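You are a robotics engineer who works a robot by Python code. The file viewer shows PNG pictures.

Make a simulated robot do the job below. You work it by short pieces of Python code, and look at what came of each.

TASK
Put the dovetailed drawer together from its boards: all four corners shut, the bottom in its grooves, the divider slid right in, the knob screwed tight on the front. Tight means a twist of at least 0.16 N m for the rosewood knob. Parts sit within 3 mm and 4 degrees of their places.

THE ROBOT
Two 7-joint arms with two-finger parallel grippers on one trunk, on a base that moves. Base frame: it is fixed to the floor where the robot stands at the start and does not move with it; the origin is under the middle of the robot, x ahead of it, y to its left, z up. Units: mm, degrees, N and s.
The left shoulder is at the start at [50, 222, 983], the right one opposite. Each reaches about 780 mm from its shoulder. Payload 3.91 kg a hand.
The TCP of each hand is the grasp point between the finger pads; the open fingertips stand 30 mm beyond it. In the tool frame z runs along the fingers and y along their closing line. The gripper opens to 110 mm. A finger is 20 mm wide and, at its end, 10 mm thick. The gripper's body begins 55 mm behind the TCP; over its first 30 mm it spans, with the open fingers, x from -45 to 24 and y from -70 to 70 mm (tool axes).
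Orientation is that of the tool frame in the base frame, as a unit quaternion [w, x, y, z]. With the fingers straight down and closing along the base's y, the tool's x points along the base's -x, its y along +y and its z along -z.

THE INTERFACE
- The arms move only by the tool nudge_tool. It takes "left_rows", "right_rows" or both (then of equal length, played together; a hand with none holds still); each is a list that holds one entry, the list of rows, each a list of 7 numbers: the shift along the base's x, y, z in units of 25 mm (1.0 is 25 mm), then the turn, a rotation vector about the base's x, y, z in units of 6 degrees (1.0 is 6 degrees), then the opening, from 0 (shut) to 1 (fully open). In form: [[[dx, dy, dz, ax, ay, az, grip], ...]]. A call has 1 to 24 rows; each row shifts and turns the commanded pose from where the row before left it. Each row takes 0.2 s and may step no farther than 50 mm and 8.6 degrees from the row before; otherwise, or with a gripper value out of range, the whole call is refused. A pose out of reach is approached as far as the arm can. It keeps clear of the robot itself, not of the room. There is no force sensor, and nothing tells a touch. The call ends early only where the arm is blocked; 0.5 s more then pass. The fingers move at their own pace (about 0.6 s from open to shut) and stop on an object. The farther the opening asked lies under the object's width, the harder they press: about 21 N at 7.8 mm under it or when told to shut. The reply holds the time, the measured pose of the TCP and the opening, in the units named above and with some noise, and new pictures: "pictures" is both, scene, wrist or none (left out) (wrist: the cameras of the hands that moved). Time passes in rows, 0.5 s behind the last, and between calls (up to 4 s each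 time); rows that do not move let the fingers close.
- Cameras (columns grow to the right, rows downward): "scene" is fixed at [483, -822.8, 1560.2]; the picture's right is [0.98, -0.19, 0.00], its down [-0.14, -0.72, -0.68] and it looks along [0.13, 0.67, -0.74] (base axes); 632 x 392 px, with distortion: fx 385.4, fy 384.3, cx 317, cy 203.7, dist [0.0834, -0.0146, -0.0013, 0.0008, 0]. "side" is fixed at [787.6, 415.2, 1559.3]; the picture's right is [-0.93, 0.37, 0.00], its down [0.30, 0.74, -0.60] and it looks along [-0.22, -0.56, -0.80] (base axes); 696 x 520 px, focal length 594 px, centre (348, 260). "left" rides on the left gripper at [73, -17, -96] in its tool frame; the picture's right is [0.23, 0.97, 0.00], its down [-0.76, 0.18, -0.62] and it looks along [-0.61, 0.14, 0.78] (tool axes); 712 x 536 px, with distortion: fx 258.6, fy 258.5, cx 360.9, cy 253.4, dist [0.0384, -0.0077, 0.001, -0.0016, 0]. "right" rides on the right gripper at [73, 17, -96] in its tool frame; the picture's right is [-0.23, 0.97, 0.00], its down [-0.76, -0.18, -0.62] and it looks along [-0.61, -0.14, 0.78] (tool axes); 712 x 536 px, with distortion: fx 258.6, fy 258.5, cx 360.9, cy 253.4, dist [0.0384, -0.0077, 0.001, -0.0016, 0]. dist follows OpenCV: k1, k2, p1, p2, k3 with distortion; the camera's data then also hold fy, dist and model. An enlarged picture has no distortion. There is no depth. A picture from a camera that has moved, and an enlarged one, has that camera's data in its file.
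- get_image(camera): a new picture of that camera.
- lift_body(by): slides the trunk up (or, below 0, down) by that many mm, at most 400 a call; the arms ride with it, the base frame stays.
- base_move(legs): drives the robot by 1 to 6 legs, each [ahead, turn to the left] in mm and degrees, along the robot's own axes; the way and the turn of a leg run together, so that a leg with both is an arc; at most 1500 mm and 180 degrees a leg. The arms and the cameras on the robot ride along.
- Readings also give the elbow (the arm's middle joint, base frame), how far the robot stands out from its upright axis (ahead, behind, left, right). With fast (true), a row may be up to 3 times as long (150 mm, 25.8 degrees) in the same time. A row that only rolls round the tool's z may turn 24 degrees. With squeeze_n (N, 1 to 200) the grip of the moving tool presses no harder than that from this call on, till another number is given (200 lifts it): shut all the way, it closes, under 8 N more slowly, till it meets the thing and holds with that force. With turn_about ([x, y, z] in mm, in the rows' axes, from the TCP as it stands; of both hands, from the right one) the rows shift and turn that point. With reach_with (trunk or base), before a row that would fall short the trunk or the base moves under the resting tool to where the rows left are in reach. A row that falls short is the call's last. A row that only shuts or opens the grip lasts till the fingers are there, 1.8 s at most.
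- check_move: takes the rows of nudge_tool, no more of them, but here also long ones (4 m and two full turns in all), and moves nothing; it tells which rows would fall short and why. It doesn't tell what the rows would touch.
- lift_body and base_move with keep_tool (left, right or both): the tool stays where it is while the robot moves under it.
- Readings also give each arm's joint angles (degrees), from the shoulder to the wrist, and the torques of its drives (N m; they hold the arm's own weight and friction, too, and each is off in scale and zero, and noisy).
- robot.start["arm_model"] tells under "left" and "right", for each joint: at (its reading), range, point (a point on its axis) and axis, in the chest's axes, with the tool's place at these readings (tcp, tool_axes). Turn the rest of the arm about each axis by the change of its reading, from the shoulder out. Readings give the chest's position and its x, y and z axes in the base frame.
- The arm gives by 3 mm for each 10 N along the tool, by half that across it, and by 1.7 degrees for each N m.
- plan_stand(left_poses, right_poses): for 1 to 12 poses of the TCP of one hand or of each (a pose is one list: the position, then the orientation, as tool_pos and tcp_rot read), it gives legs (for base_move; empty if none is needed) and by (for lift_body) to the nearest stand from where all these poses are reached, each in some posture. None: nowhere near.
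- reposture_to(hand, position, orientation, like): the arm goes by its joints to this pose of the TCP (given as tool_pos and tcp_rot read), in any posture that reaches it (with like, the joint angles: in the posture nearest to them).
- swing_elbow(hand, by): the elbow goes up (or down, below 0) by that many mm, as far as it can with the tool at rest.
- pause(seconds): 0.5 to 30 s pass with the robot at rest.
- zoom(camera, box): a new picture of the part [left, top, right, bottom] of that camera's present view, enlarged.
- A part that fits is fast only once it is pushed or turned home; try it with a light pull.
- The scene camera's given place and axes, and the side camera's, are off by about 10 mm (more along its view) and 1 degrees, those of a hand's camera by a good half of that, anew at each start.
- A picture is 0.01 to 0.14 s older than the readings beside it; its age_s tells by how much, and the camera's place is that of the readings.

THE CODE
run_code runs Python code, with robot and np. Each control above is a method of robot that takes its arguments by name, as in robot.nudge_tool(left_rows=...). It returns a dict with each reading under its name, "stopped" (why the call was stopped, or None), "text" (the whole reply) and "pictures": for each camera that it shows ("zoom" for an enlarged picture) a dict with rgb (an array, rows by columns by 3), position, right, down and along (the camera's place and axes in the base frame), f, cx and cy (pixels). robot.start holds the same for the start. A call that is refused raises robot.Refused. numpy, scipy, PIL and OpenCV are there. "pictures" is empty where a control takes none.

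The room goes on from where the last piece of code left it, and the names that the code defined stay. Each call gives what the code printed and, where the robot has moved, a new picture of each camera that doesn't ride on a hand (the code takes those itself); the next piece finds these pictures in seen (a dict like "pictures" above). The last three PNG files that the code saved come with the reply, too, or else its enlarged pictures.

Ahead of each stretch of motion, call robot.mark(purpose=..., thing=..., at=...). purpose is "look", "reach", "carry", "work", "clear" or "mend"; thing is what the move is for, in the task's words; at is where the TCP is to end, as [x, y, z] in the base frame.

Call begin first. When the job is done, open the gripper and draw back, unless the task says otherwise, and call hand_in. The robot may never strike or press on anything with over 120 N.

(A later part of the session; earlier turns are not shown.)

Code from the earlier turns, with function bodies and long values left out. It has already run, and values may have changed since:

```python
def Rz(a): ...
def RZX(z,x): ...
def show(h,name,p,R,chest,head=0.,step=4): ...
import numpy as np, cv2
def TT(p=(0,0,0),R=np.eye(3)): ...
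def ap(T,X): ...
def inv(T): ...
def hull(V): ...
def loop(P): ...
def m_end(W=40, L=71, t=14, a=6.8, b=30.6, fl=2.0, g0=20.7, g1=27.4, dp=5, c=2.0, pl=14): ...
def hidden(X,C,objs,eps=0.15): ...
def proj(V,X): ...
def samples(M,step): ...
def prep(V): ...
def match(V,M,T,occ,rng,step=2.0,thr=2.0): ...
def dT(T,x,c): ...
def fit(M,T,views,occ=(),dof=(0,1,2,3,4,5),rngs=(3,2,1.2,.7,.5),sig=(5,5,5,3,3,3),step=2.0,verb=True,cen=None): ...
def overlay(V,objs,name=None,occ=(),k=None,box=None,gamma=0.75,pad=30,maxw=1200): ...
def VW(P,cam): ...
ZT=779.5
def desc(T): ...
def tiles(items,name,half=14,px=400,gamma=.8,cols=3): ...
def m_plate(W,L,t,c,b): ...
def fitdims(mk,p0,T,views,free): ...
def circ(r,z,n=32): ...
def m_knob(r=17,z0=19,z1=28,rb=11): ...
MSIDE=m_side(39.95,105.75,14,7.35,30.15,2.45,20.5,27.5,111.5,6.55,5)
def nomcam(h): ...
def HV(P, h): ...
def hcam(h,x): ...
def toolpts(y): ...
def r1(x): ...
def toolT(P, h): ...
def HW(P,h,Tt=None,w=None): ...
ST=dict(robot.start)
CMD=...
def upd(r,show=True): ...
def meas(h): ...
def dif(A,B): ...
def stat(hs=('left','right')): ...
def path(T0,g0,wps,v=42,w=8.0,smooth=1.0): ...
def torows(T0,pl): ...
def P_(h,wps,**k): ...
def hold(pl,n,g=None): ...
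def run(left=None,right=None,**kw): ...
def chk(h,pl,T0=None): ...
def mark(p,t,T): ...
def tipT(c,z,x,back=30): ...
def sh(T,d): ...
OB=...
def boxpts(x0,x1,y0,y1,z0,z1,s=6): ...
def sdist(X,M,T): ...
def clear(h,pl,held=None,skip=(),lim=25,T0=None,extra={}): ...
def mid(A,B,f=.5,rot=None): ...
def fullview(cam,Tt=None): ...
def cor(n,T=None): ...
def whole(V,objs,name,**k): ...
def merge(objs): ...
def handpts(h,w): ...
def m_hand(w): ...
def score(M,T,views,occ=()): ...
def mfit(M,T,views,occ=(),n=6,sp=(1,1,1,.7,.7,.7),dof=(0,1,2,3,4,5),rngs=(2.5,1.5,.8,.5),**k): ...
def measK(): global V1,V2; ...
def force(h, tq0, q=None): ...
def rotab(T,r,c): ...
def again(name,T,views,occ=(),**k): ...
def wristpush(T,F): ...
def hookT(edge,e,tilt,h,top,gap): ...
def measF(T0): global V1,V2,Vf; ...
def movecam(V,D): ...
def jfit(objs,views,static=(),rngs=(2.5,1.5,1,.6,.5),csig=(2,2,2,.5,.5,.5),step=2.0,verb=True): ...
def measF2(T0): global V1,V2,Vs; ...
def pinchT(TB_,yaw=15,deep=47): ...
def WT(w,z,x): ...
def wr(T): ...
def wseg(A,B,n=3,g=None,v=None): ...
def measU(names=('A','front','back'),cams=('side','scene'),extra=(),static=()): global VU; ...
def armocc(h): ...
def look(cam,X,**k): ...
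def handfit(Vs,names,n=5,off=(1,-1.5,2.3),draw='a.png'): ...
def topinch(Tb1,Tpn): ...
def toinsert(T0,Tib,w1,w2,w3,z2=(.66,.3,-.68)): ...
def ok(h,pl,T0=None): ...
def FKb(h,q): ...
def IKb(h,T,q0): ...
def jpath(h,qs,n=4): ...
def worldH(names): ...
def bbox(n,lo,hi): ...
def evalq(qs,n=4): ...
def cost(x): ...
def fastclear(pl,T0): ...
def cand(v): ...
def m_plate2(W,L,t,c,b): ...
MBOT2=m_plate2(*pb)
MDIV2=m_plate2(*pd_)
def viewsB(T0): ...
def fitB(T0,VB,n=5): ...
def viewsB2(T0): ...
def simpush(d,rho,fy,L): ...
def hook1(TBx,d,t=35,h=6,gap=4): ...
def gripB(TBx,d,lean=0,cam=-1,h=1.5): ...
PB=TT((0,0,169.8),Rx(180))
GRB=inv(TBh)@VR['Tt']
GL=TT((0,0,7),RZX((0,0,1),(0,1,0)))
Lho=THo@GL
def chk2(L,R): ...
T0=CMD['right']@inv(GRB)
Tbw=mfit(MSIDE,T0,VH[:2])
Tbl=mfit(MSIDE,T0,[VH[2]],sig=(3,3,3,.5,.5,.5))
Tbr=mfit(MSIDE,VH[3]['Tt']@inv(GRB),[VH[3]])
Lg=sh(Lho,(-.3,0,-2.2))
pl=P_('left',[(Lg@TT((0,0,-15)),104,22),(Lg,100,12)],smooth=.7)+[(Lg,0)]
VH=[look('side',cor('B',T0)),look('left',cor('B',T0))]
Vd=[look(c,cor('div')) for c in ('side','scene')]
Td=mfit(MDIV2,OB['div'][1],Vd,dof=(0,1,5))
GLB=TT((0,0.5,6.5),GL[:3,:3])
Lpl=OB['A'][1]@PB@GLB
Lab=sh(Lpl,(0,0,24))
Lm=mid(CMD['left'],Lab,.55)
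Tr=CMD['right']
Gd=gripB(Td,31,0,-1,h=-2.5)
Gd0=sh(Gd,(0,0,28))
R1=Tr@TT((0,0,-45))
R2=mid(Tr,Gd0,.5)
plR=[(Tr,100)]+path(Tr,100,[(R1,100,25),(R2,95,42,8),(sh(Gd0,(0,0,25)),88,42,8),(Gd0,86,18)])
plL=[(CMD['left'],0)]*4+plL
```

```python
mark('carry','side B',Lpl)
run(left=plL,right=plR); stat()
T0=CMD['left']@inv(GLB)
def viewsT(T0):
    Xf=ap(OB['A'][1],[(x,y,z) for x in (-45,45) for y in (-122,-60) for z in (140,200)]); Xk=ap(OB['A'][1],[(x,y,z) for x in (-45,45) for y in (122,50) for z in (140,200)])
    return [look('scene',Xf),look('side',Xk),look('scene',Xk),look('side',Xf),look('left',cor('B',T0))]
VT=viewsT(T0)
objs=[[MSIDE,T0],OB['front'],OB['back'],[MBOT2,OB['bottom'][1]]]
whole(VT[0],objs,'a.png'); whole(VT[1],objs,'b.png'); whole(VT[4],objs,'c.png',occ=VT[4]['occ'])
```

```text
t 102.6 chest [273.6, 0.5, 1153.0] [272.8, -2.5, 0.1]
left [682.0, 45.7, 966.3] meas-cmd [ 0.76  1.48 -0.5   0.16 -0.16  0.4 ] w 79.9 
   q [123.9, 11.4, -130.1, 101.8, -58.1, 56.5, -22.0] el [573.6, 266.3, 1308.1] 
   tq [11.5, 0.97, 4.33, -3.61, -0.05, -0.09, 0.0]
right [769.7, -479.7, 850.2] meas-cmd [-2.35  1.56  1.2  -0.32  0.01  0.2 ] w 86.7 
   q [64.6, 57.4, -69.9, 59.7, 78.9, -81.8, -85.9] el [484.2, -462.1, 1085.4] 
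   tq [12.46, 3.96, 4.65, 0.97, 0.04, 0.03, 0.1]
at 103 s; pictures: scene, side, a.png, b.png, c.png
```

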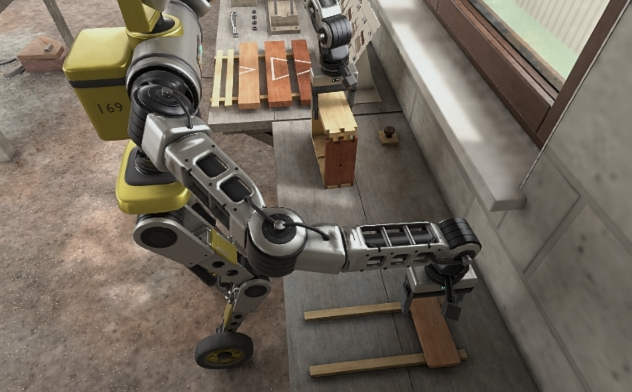

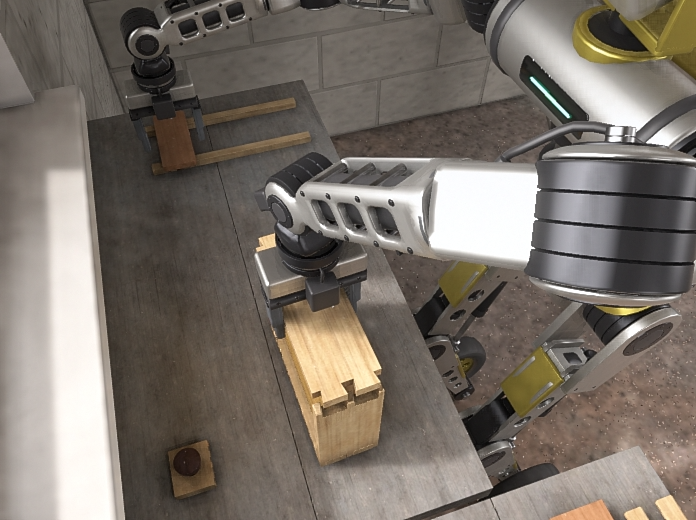

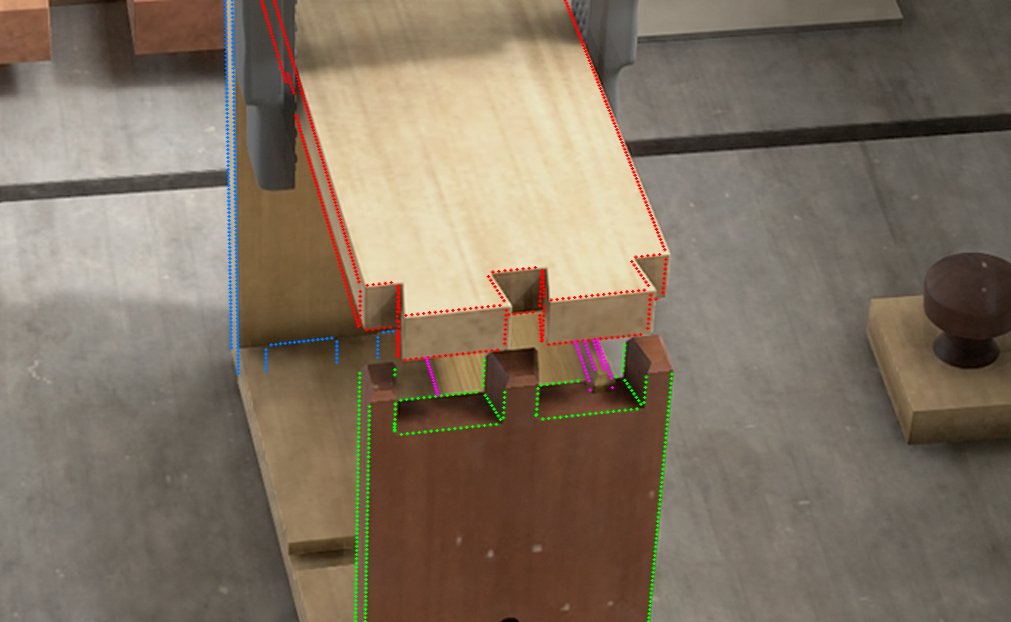

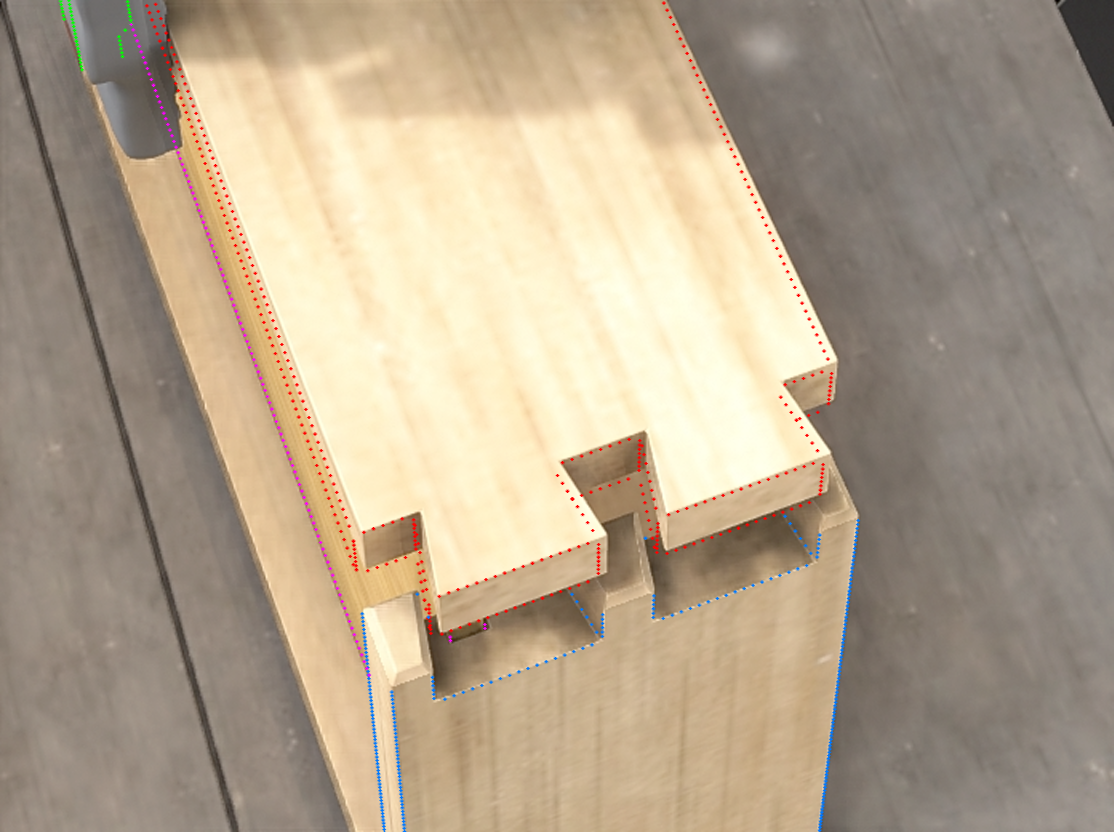

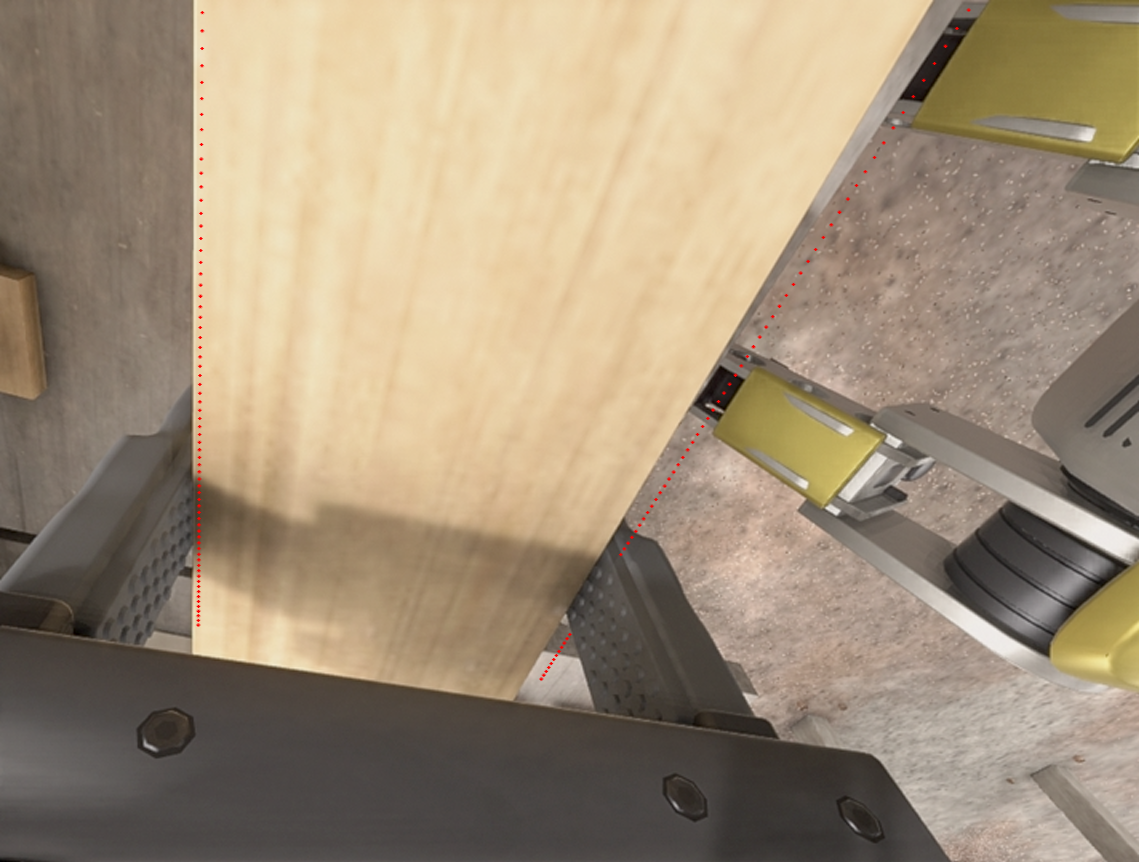

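```python
def fitT(T0,VT,n=5,sg=(3,3,3,.5,.5,1)):
    best=[]; rng=np.random.default_rng(0); A=OB['A'][1]
    for i in range(n):
        Tb=dT(T0,np.r_[rng.normal(size=3)*(i>0)*1.0,rng.normal(size=3)*(i>0)*.4],T0[:3,3])
        Ts,Vs,sc=jfit([[MSIDE,Tb,sg],[OB['front'][0],OB['front'][1],None],[OB['back'][0],OB['back'][1],None]],VT,static=[[MBOT2,OB['bottom'][1]]],verb=False)
        best.append((sc,Ts[0])); Ab=inv(A)@Ts[0]; E=[(0,113,14),(0,-113,14)]
        print(round(sc),dif(Ab,PB),'ends(front,back)',(ap(Ab,E)-ap(PB,E)).round(2).tolist())
    best.sort(key=lambda a:-a[0]); return best[0][1]
Tsm=fitT(T0,VT[:4])
Tl=mfit(MSIDE,T0,[VT[4]],sig=(3,.01,3,1,1,1)); print('left cam',dif(inv(OB['A'][1])@Tl,PB),'hand in board',dif(inv(Tl)@VT[4]['Tt'],GL))
objs=[[MSIDE,Tsm],OB['front'],OB['back']]
Xf=ap(Tsm,(0,113,7)); Xk=ap(Tsm,(0,-113,7))
tiles([(VT[0],Xf,objs),(VT[1],Xk,objs),(VT[3],ap(Tsm,(30,113,0)),objs)],'a.png',half=48,px=520)
```

```text
575 [ 0.12  0.19 24.5   0.55  0.43  0.67] ends(front,back) [[1.33, 0.34, 23.4], [-1.31, 0.31, 25.6]]
497 [ 0.56 -0.9  23.42 -0.4   0.49  0.29] ends(front,back) [[1.02, -0.99, 24.22], [-0.15, -1.0, 22.63]]
250 [-2.42 -1.83 22.61 -1.01 -0.24 -0.22] ends(front,back) [[-2.8, -2.06, 24.59], [-1.92, -2.09, 20.63]]
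575 [ 0.12  0.2  24.5   0.56  0.43  0.67] ends(front,back) [[1.33, 0.35, 23.39], [-1.31, 0.32, 25.61]]
575 [ 0.12  0.19 24.5   0.56  0.43  0.67] ends(front,back) [[1.33, 0.34, 23.4], [-1.31, 0.31, 25.6]]
mfit [0.89, 0.58, 0.58, 0.58, 0.58, 0.24] d [ 2.12 -1.2  -2.9   0.62  0.44 -0.04] 2nd [-1.76  0.55  6.22  2.11  0.45  0.65]
left cam [ 2.14 -1.17 21.1   0.62  0.45 -0.04] hand in board [ 0.19 -1.28 -1.95 -0.52  0.65 -0.46]
at 103 s; pictures: a.png
```

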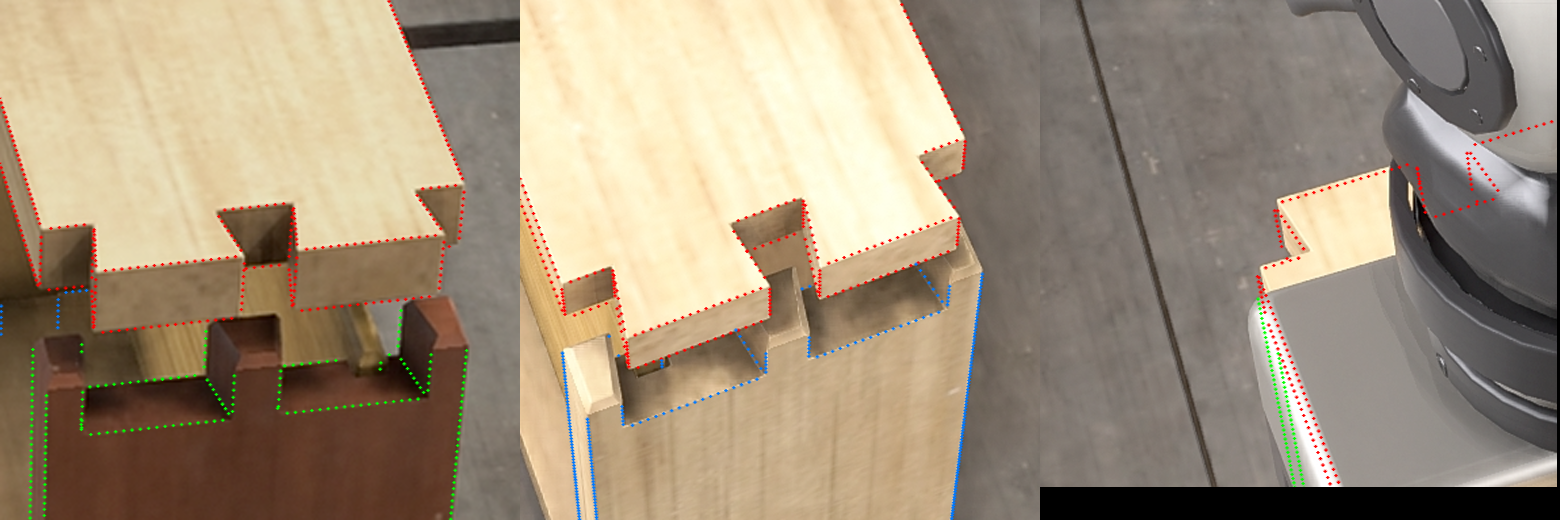

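```python
GLB=inv(Tsm)@CMD['left']
Lpl=OB['A'][1]@PB@GLB
pl=P_('left',[(sh(Lpl,(0,0,15.5)),0,4,1)],smooth=.6)
print(len(pl),ok('left',pl))
run(left=pl); stat(('left',)); tqL=np.array(ST['left_joint torques'])
T0=CMD['left']@inv(GLB); VT=viewsT(T0)
Tsm=fitT(T0,VT[:4])
objs=[[MSIDE,Tsm],OB['front'],OB['back']]
Xf=ap(Tsm,(0,113,7)); Xk=ap(Tsm,(0,-113,7))
tiles([(VT[0],Xf,objs),(VT[1],Xk,objs),(VT[0],Xf,[]),(VT[1],Xk,[])],'a.png',half=48,px=520,cols=2)
```

```text
4 ok
t 103.8 chest [273.6, 0.4, 1152.9] [272.8, -2.5, 0.1]
left [680.7, 45.2, 957.8] meas-cmd [-0.46  1.25 -0.01 -0.01 -0.3   0.58] w 79.9 
   q [123.2, 11.5, -130.8, 102.7, -59.6, 54.5, -21.4] el [577.0, 268.5, 1301.4] 
   tq [11.18, 0.74, 3.94, -3.75, -0.07, -0.07, -0.12]
576 [-0.89  0.56 15.64 -0.09 -0.05  0.21] ends(front,back) [[-0.47, 0.54, 15.81], [-1.29, 0.54, 15.46]]
492 [-0.41 -0.61 14.44 -1.11  0.   -0.19] ends(front,back) [[-0.79, -0.86, 16.63], [-0.04, -0.9, 12.24]]
576 [-0.9   0.55 15.64 -0.1  -0.06  0.21] ends(front,back) [[-0.48, 0.53, 15.84], [-1.29, 0.53, 15.44]]
576 [-0.89  0.57 15.64 -0.08 -0.06  0.21] ends(front,back) [[-0.47, 0.55, 15.8], [-1.29, 0.55, 15.48]]
576 [-0.9   0.55 15.64 -0.1  -0.06  0.21] ends(front,back) [[-0.48, 0.53, 15.84], [-1.29, 0.53, 15.44]]
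at 104 s; pictures: scene, side, a.png
```

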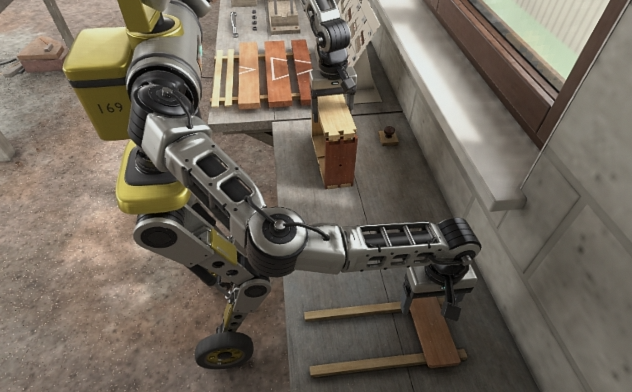

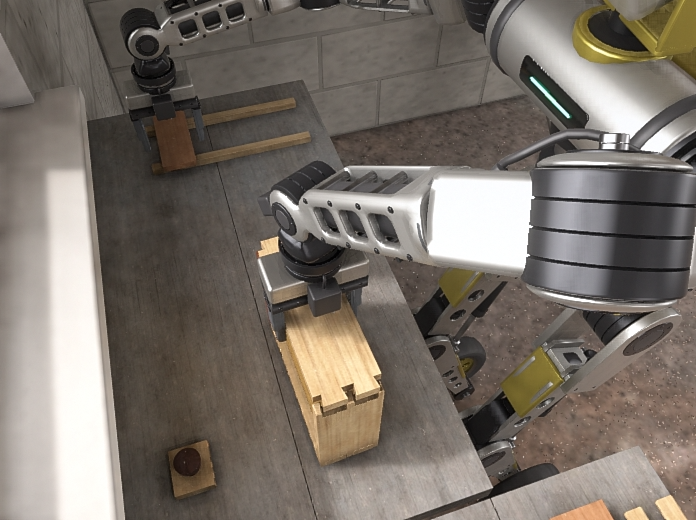

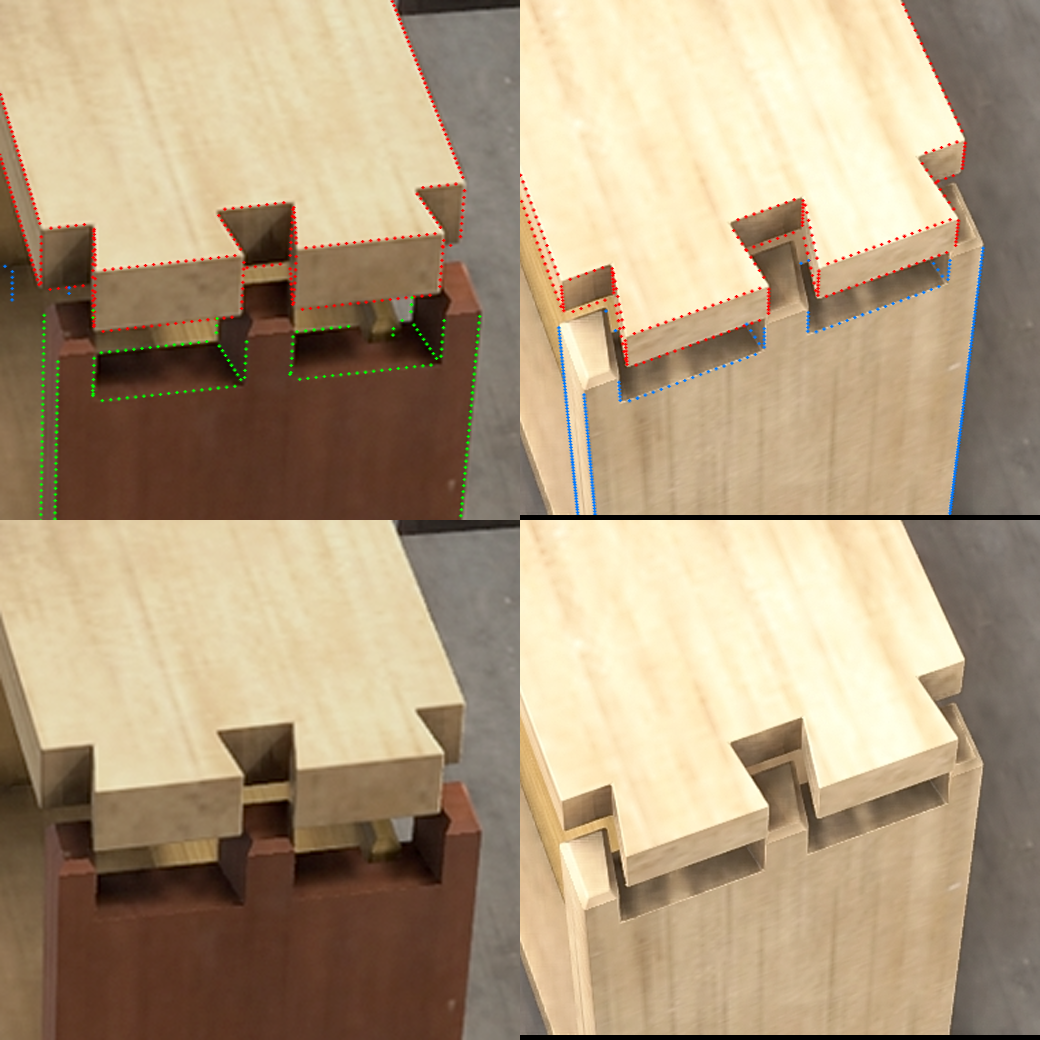

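```python
GLB=inv(Tsm)@CMD['left']
Lpl=OB['A'][1]@PB@GLB
pl=P_('left',[(sh(Lpl,(0,0,14.2)),0,1.5,1),(sh(Lpl,(0,0,9)),0,2.5,1),(sh(Lpl,(0,0,-1.5)),0,4,1)],smooth=.5)
print(len(pl),ok('left',pl))
mark('work','side B',Lpl)
run(left=pl); stat(('left',)); print(force('left',tqL))
T0=OB['A'][1]@PB; VT=viewsT(T0)
Tsm=fitT(T0,VT[:4],3)
objs=[[MSIDE,Tsm],OB['front'],OB['back']]
Xf=ap(Tsm,(0,113,7)); Xk=ap(Tsm,(0,-113,7))
tiles([(VT[0],Xf,objs),(VT[1],Xk,objs),(VT[0],Xf,[]),(VT[1],Xk,[])],'a.png',half=48,px=520,cols=2)
```

```text
7 ok
t 105.5 chest [271.6, 0.0, 1154.6] [272.8, -2.4, 0.1]
left [681.2, 44.5, 943.0] meas-cmd [-0.83  1.11  2.34  0.23 -0.19  0.47] w 79.9 
   q [119.1, 12.1, -129.0, 101.8, -64.0, 55.7, -19.6] el [585.3, 271.1, 1287.1] 
   tq [10.2, -0.34, 4.27, -3.62, -0.12, -0.35, -0.18]
[ 0.79 -3.52 -2.85  0.4   0.05 -0.06]
476 [ 0.46 -0.1   0.62  0.66  0.02 -0.06] ends(front,back) [[0.34, 0.07, -0.69], [0.58, 0.06, 1.93]]
477 [ 0.46 -0.08  0.62  0.67  0.01 -0.06] ends(front,back) [[0.34, 0.09, -0.7], [0.58, 0.08, 1.95]]
200 [-1.39 -0.44 -0.23  0.13 -1.01 -1.03] ends(front,back) [[-3.18, -0.39, -0.49], [0.9, -0.43, 0.04]]
at 105 s; pictures: scene, side, a.png
```

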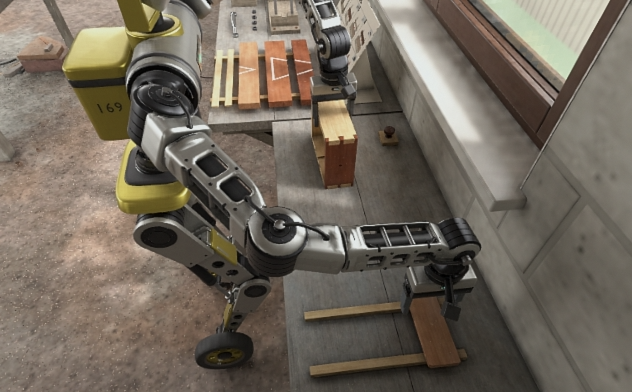

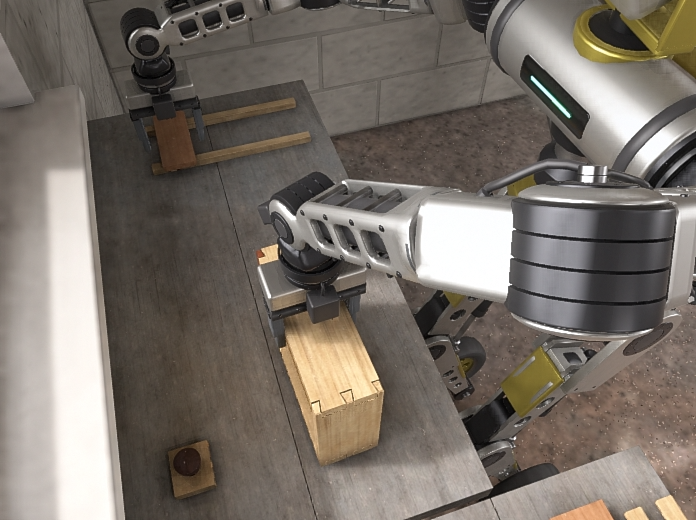

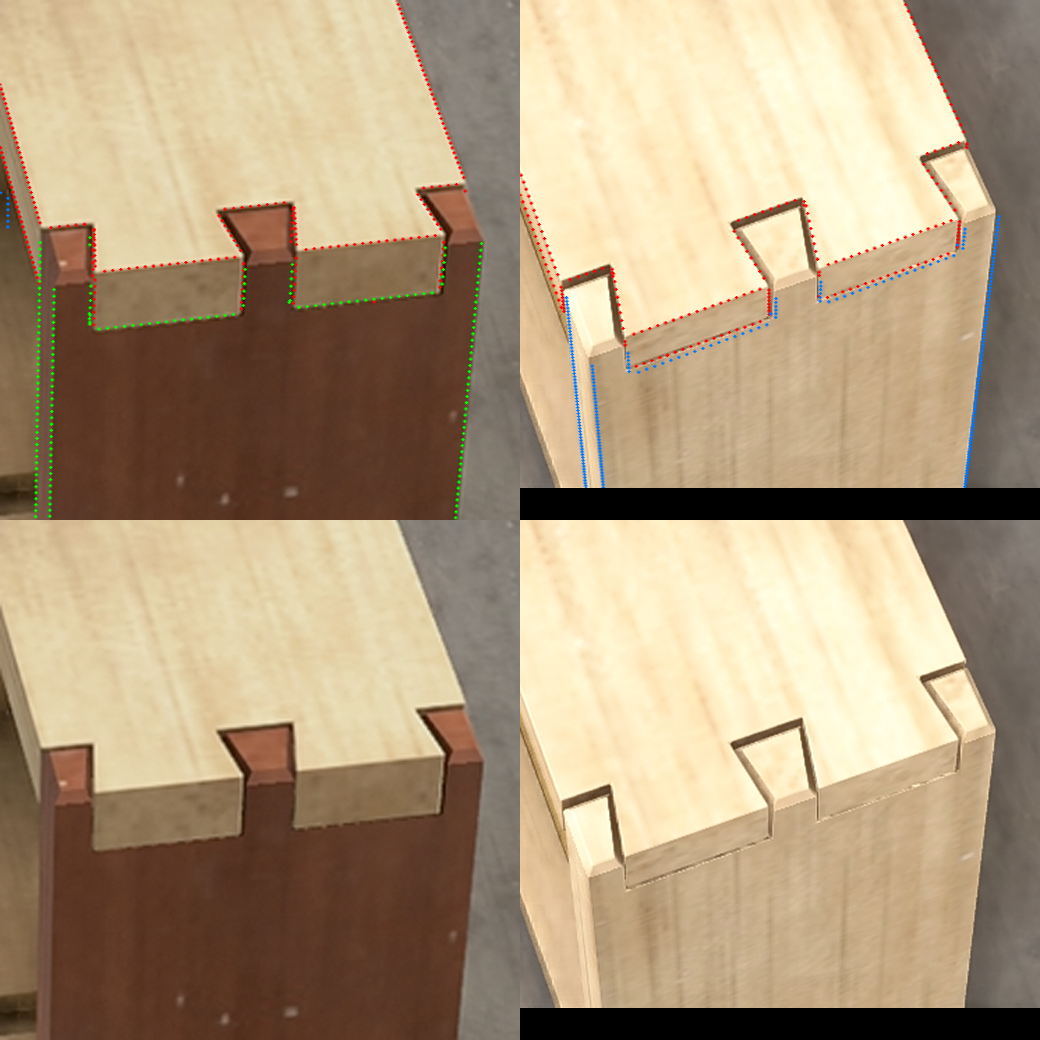

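```python
pl=[(sh(Lpl,(0,0,-z)),0) for z in (5,9,13,15)]
run(left=pl); stat(('left',)); print(force('left',tqL))
VT=viewsT(T0)
tiles([(VT[0],Xf,[]),(VT[1],Xk,[])],'a.png',half=48,px=620,cols=2)
```

```text
t 106.5 chest [270.8, 0.0, 1153.3] [272.8, -2.5, 0.1]
left [683.0, 43.2, 935.7] meas-cmd [ 0.97 -0.19  8.54 -0.09  0.14  0.63] w 79.8 
   q [118.0, 12.0, -129.3, 101.2, -64.5, 55.0, -19.6] el [586.1, 272.5, 1279.5] 
   tq [6.64, -1.1, 0.24, -2.3, -0.78, -0.7, -0.11]
[ -0.69  -0.64 -16.64  -0.19  -1.2    0.03]
at 107 s; pictures: scene, side, a.png
```

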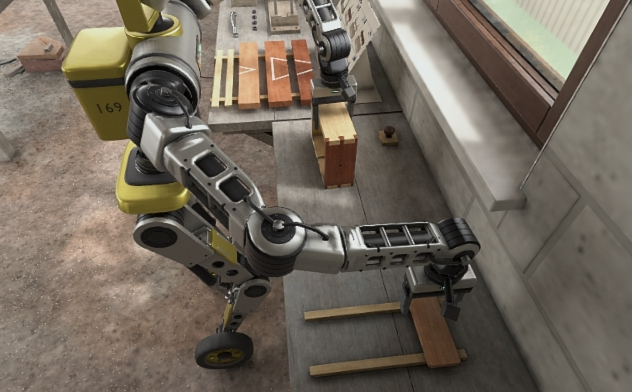

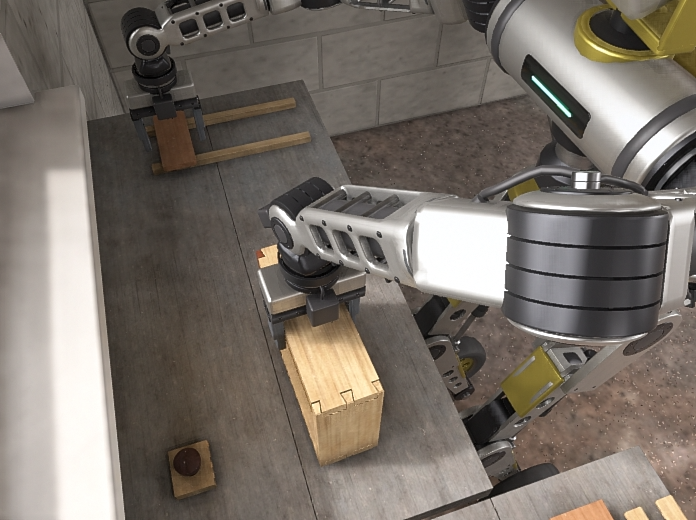

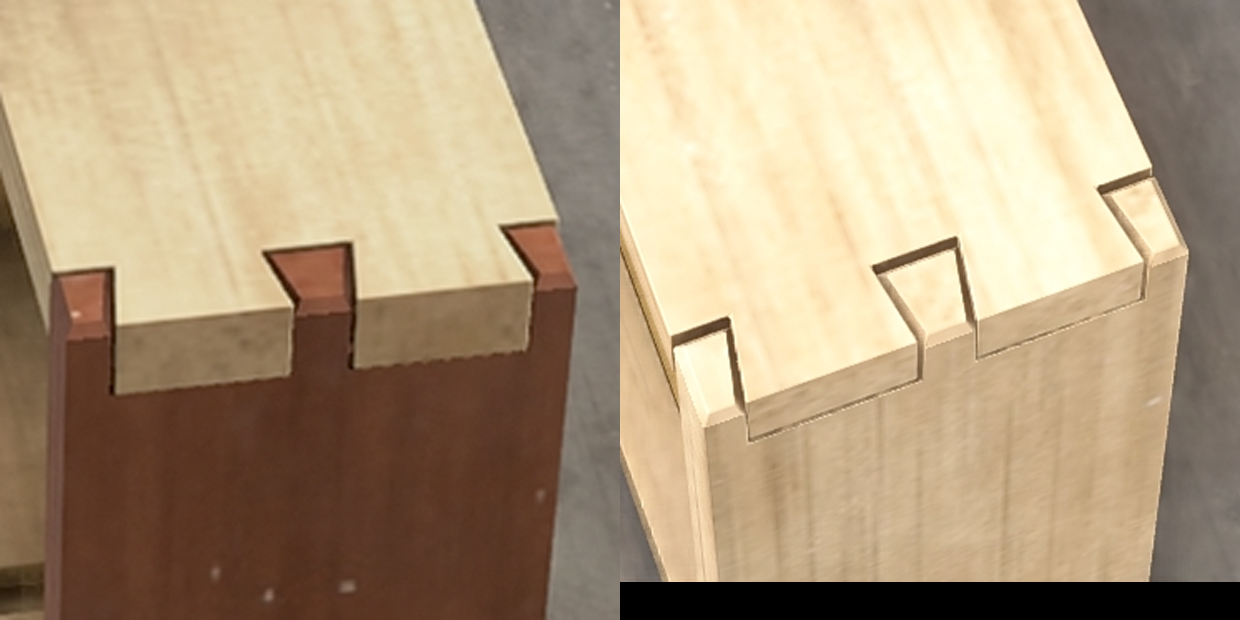

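```python
A=OB['A'][1]
Z1=look('side',ap(A,[(x,y,z) for x in (-42,42) for y in (108,122) for z in (150,172)]))
Z2=look('scene',ap(A,[(x,y,z) for x in (-42,42) for y in (-108,-122) for z in (150,172)]))
Z3=look('side',ap(A,[(x,y,z) for x in (-42,42) for y in (108,122) for z in (0,20)]))
Z4=look('scene',ap(A,[(x,y,z) for x in (-42,42) for y in (-108,-122) for z in (0,20)]))
tiles([(Z1,ap(A,(0,118,160)),[]),(Z2,ap(A,(0,-118,160)),[]),(Z3,ap(A,(0,118,10)),[]),(Z4,ap(A,(0,-118,10)),[])],'a.png',half=46,px=700,cols=2)
print(Z1['f'],Z2['f'])
```

```text
3560.7 2304.7
at 107 s; pictures: a.png
```

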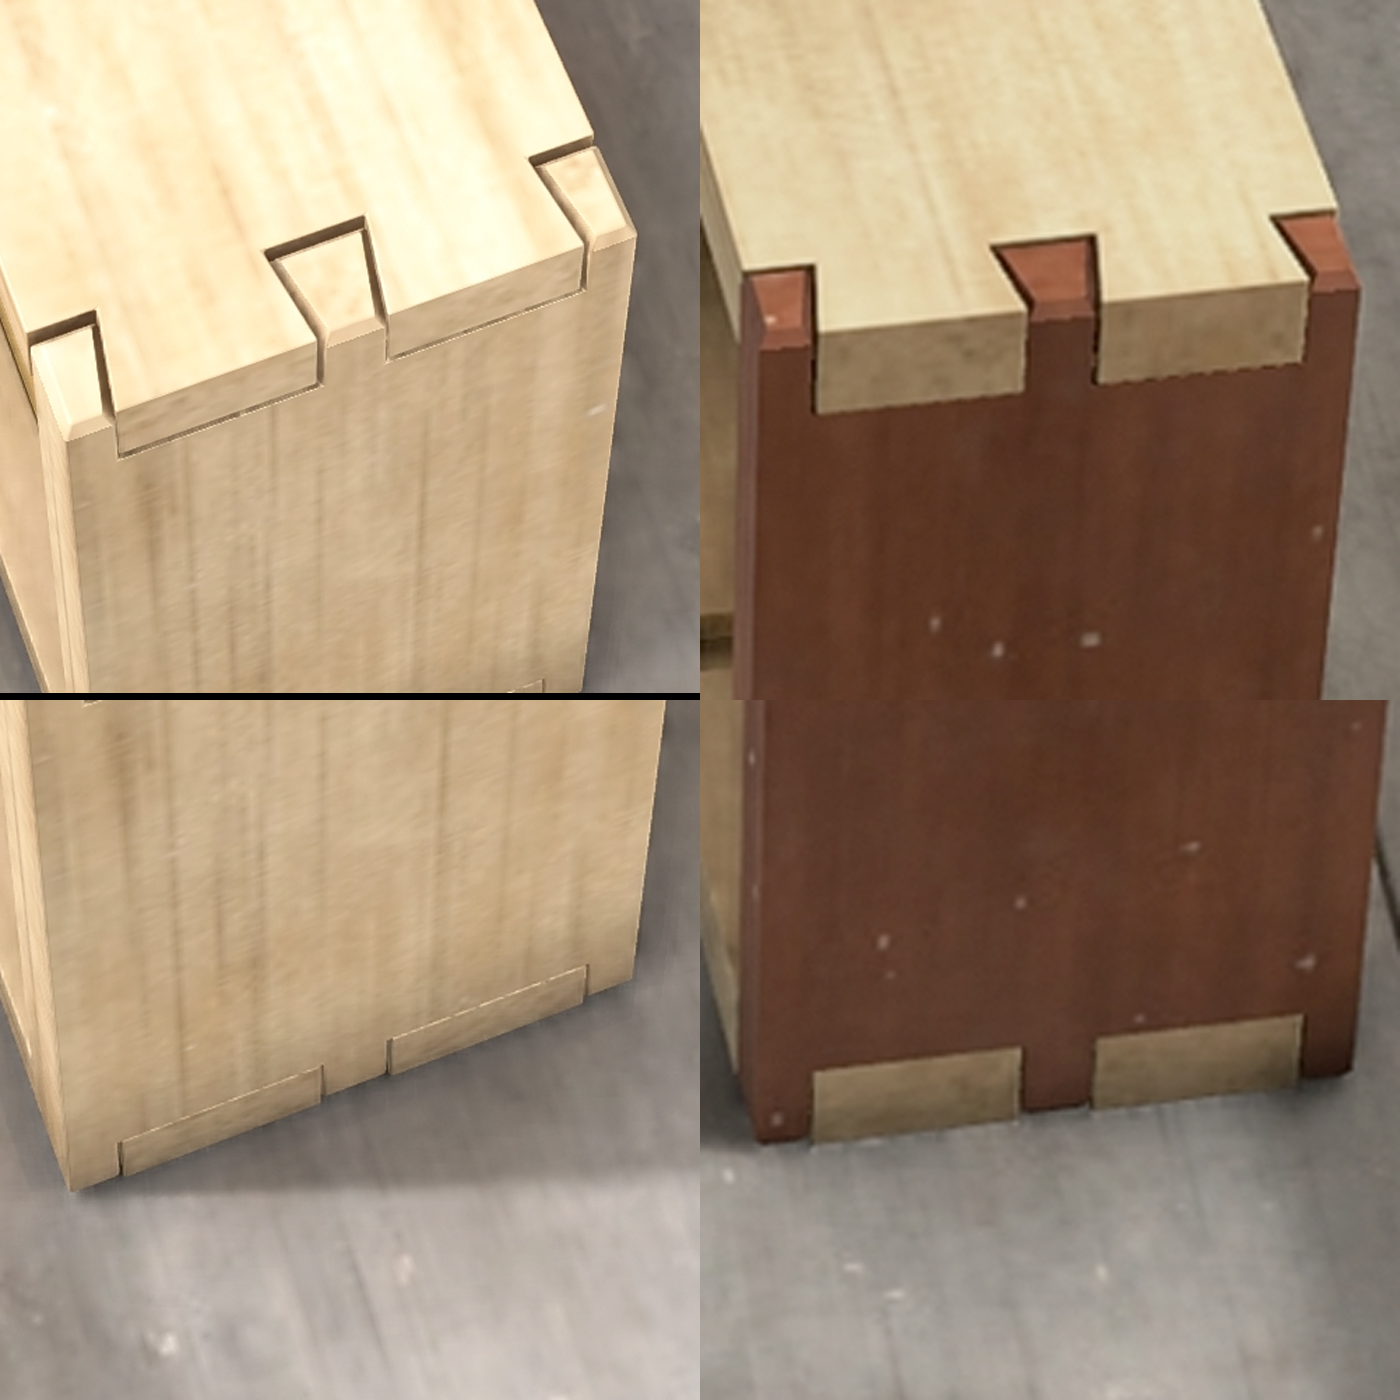

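```python
pl=[(sh(Lpl,(0,0,z)),0) for z in (-9,-5,-2.5)]
run(left=pl); stat(('left',)); print(force('left',tqL))
Z1=look('side',ap(A,[(x,y,z) for x in (-42,42) for y in (108,122) for z in (150,172)]))
Z2=look('scene',ap(A,[(x,y,z) for x in (-42,42) for y in (-108,-122) for z in (150,172)]))
Z3=look('side',ap(A,[(x,y,z) for x in (-42,42) for y in (108,122) for z in (0,20)]))
Z4=look('scene',ap(A,[(x,y,z) for x in (-42,42) for y in (-108,-122) for z in (0,20)]))
tiles([(Z1,ap(A,(0,118,160)),[]),(Z2,ap(A,(0,-118,160)),[]),(Z3,ap(A,(0,118,10)),[]),(Z4,ap(A,(0,-118,10)),[])],'a.png',half=46,px=700,cols=2)
```

```text
t 107.5 chest [272.3, -0.2, 1153.3] [272.8, -2.4, 0.1]
left [682.2, 44.6, 939.7] meas-cmd [ 0.17  1.21  0.04 -0.09 -0.19  0.3 ] w 79.7 
   q [118.8, 12.4, -129.1, 102.0, -64.7, 55.2, -19.4] el [587.9, 270.9, 1283.0] 
   tq [12.32, 0.98, 4.62, -3.31, 0.07, 0.03, -0.14]
[-2.79  1.38  3.78 -0.21 -0.32 -0.02]
at 108 s; pictures: scene, side, a.png
```

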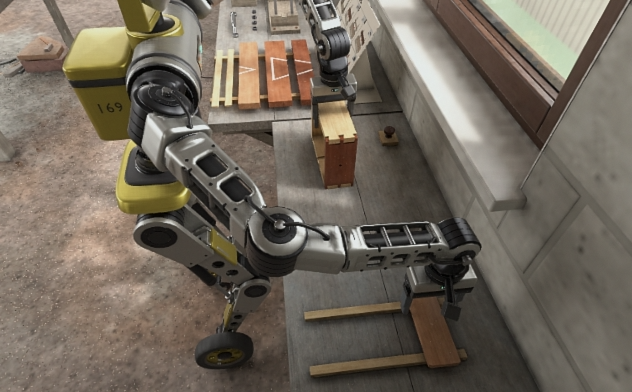

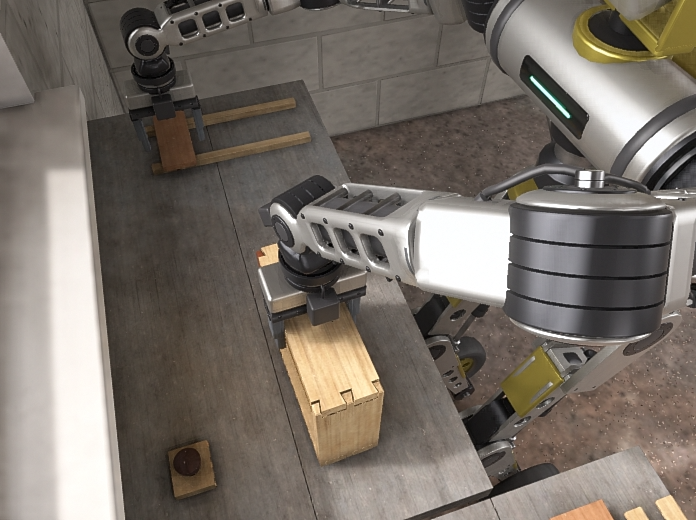

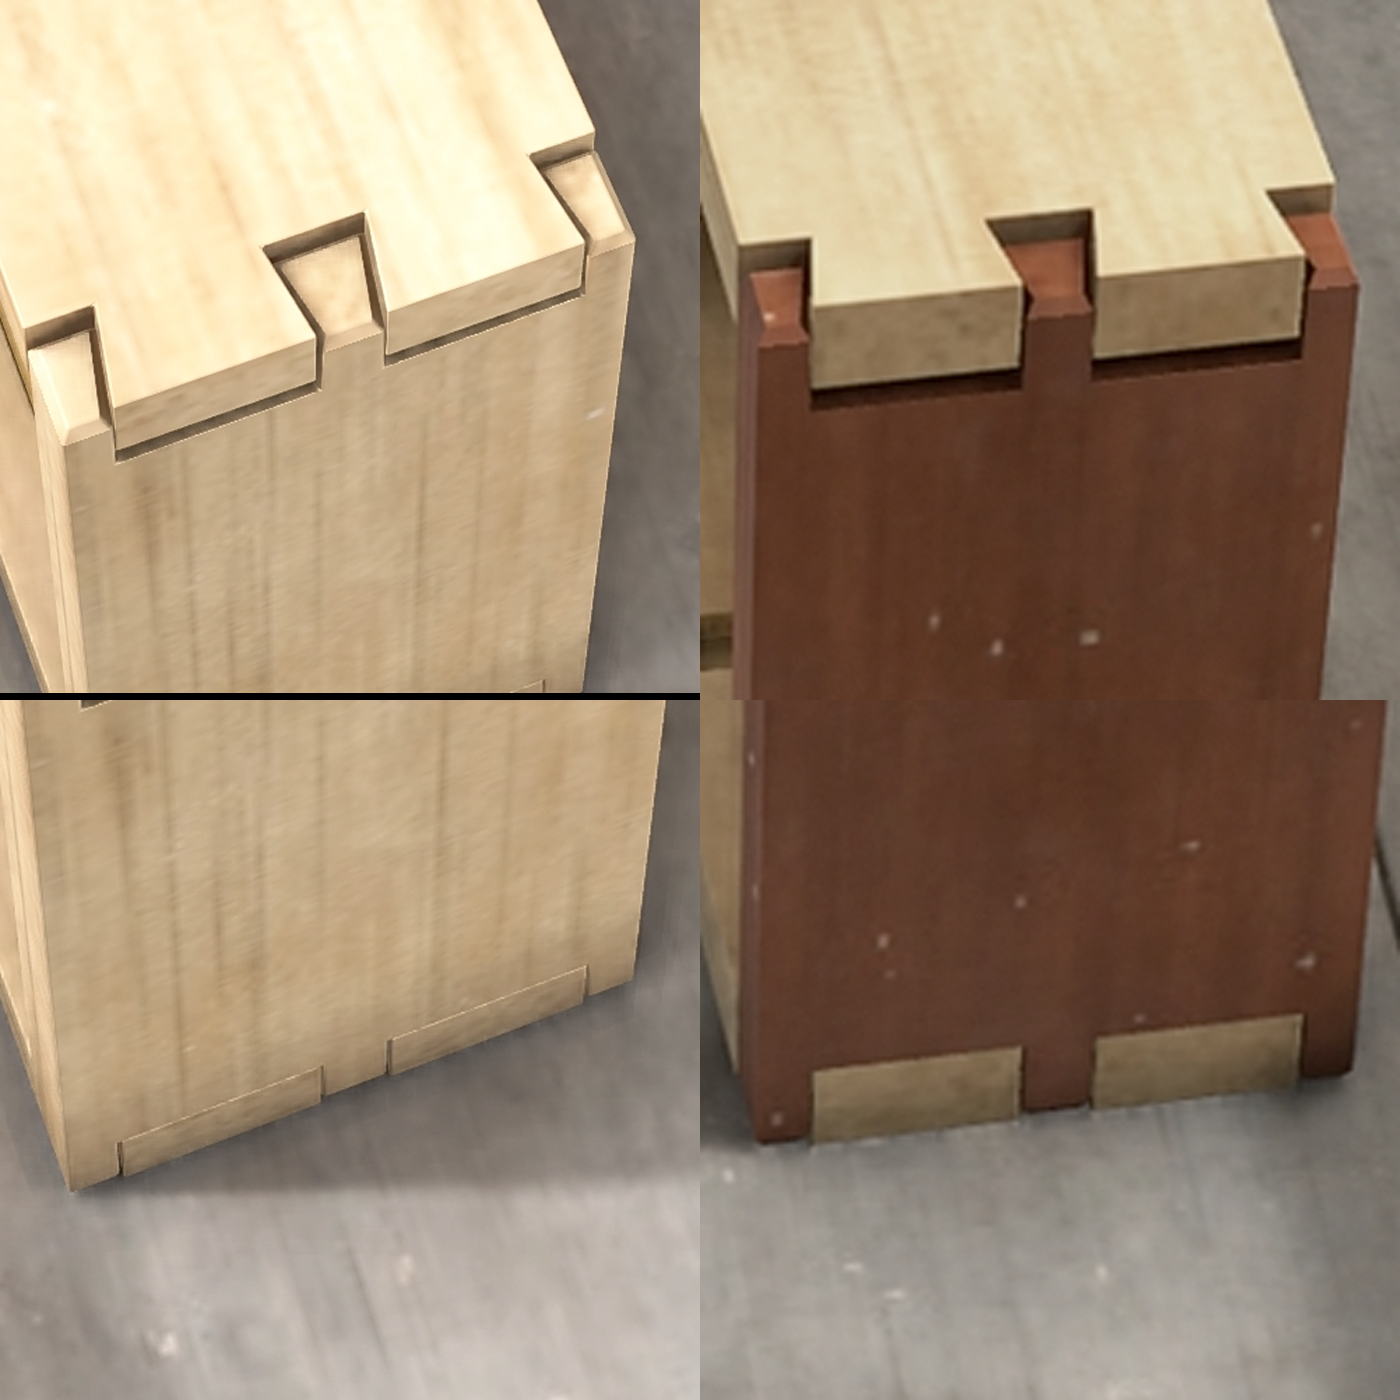

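```python
Ls=sh(Lpl,(0,0,-8)); C=ap(OB['A'][1],(1,-2,0))
Ly=[rotab(Ls,(0,0,-a),C) for a in (20,40,59.3)]
plY=[(sh(Lpl,(0,0,-6)),0),(sh(Lpl,(0,0,-10)),0),(Ls,0)]+path(Ls,0,[(T,0,20,6) for T in Ly],smooth=1.3)
print(len(plY),ok('left',plY))
A60=rotab(OB['A'][1],(0,0,-59.3),C); print(desc(A60))
ch=np.array(ST['chest position'])
def hT(Aw,p,z,x): return Aw@TT(p,RZX(z,x))
for nm,T in (('yawed',Ly[-1]),('pf',hT(A60,(0,-111,200),(0,0,-1),(0,-1,0))),('pk',hT(A60,(0,111,200),(0,0,-1),(0,-1,0))),
             ('ho+',hT(A60,(-125,0,205),(1,0,0),(0,1,0))),('ho-',hT(A60,(-125,0,205),(1,0,0),(0,-1,0))),
             ('ins0',hT(A60,(-115,0,85),(1,0,0),(0,0,1))),('ins1',hT(A60,(-40,0,85),(1,0,0),(0,0,1)))): show('left',nm,T[:3,3],T[:3,:3],ch)
for nm,T in (('rho',hT(A60,(-100,31,227),(0,0,-1),(0,-1,0))),('hold',hT(A60,(0,31,163),(0,0,-1),(0,-1,0))),('hold135',hT(TT((706,20,ZT),Rz(-135)),(0,31,163),(0,0,-1),(0,-1,0)))): show('right',nm,T[:3,3],T[:3,:3],ch)
```

```text
15 ok
[683.45  44.57 779.5    0.     0.   -60.02]
yawed wrist [ 683.   45. 1124.]
    + [  59   16  -59  101 -117  114  -80] [ 577  290 1014] m 1
    + [ 100   21 -107  101  -83   74  -74] [ 603  313 1197] m 40
    + [ 129   -1 -145  101  -40   41  -94] [ 563  208 1330] m 2
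    - [  59   16  -59  101   63 -114  100] [ 577  290 1014] m 1
    - [ 100   21 -107  101   97  -74  106] [ 603  313 1197] m 40
    - [ 129   -1 -145  101  140  -41   86] [ 563  208 1330] m 2
pf wrist [ 587.  -11. 1169.]
    + [  70   10  -68  114 -102  114  -52] [ 603  255 1057] m 1
    + [100  14 -96 114 -83  83 -51] [ 612  275 1200] m 30
    + [ 155  -20 -143  114   -1   34 -108] [ 454  109 1396] m 3
    - [  70   10  -68  114   78 -114  128] [ 603  255 1057] m 1
    - [100  14 -96 114  97 -83 129] [ 612  275 1200] m 30
    - [ 148  -12 -138  114  159  -36   89] [ 487  145 1390] m 5
pk wrist [ 780.  100. 1170.]
    + [  69   17  -53   80 -117  114  -99] [ 596  295 1061] m 1
    + [ 106   22 -111   80  -73   78  -96] [ 597  317 1222] m 36
    + [ 124    8 -144   80  -40   59 -110] [ 577  253 1306] m 3
    - [  69   17  -53   80   63 -114   81] [ 596  295 1061] m 1
    - [ 106   22 -111   80  107  -78   84] [ 597  317 1222] m 36
    - [ 124    8 -144   80  140  -59   70] [ 577  253 1306] m 3
ho+ wrist [526. 317. 985.]
    + [ -9  -5  25 131 -93  87  30] [294 203 857] m 13
    + [ 100   79 -144  131   59   33  -89] [ 391  512 1149] m 3
    - [  -9   -5   25  131   87  -87 -150] [294 203 857] m 13
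    - [ 100   79 -144  131 -121  -33   91] [ 391  512 1149] m 3
ho- wrist [526. 317. 985.]
    + [  -9   -5   25  131  -93   87 -150] [294 203 857] m 13
    + [ 100   79 -144  131   59   33   91] [ 391  512 1149] m 3
    - [ -9  -5  25 131  87 -87  30] [294 203 857] m 13
    - [ 100   79 -144  131 -121  -33  -89] [ 391  512 1149] m 3
ins0 wrist [531. 309. 865.]
    + [-15  -6  22 111 -91  83 -85] [264 198 862] m 17
    + [-20  13   8 111 -76  63 -88] [243 290 874] m 33
    + [  79   56 -146  111   71   56  166] [ 490  464 1105] m 1
    - [-15  -6  22 111  89 -83  95] [264 198 862] m 17
    - [-20  13   8 111 104 -63  92] [243 290 874] m 33
    - [  79   56 -146  111 -109  -56  -14] [ 490  464 1105] m 1
ins1 wrist [569. 244. 865.]
    + [-12  -2   6 107 -93  66 -84] [281 214 858] m 21
    + [-11  17  -9 107 -78  47 -86] [287 306 869] m 37
    + [  80   42 -144  107   86   57  160] [ 546  412 1098] m 3
    - [-12  -2   6 107  87 -66  96] [281 214 858] m 21
    - [-11  17  -9 107 102 -47  94] [287 306 869] m 37
    - [  80   42 -144  107  -94  -57  -20] [ 546  412 1098] m 3
rho wrist [ 660.  147. 1197.]
    + [  75  -18  -63   70 -116  114 -131] [ 592 -113 1090] m 1
    + [  97  -13  -90   70  -83   91 -127] [ 606 -137 1190] m 10
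    + [ 126  -22 -125   70  -36   65 -142] [ 548  -97 1303] m 1
    - [  75  -18  -63   70   64 -114   49] [ 592 -113 1090] m 1
    - [ 97 -13 -90  70  97 -91  53] [ 606 -137 1190] m 10
    - [ 126  -22 -125   70  144  -65   38] [ 548  -97 1303] m 1
hold wrist [ 710.   60. 1133.]
    + [  62   -6  -56   78 -129  115 -144] [ 587 -177 1023] m 0
    + [  87    2  -90   78  -93   89 -134] [ 620 -214 1139] m 25
    + [ 127  -20 -147   78  -20   50 -161] [ 553 -109 1305] m 0
    - [  62   -6  -56   78   51 -115   36] [ 587 -177 1023] m 0
    - [ 87   2 -90  78  87 -89  46] [ 620 -214 1139] m 25
    - [ 127  -20 -147   78  160  -50   19] [ 553 -109 1305] m 0
hold135 wrist [ 728.   -2. 1132.]
    + [  62    5  -56   84 -124  114  -72] [ 591 -232 1024] m 1
    + [  95   12 -101   84  -84   81  -64] [ 617 -264 1178] m 34
    + [ 125   -8 -146   84  -31   49  -86] [ 571 -167 1309] m 1
    - [  62    5  -56   84   56 -114  108] [ 591 -232 1024] m 1
    - [  95   12 -101   84   96  -81  116] [ 617 -264 1178] m 34
    - [ 125   -8 -146   84  149  -49   94] [ 571 -167 1309] m 1
at 108 s; pictures: scene, side
```

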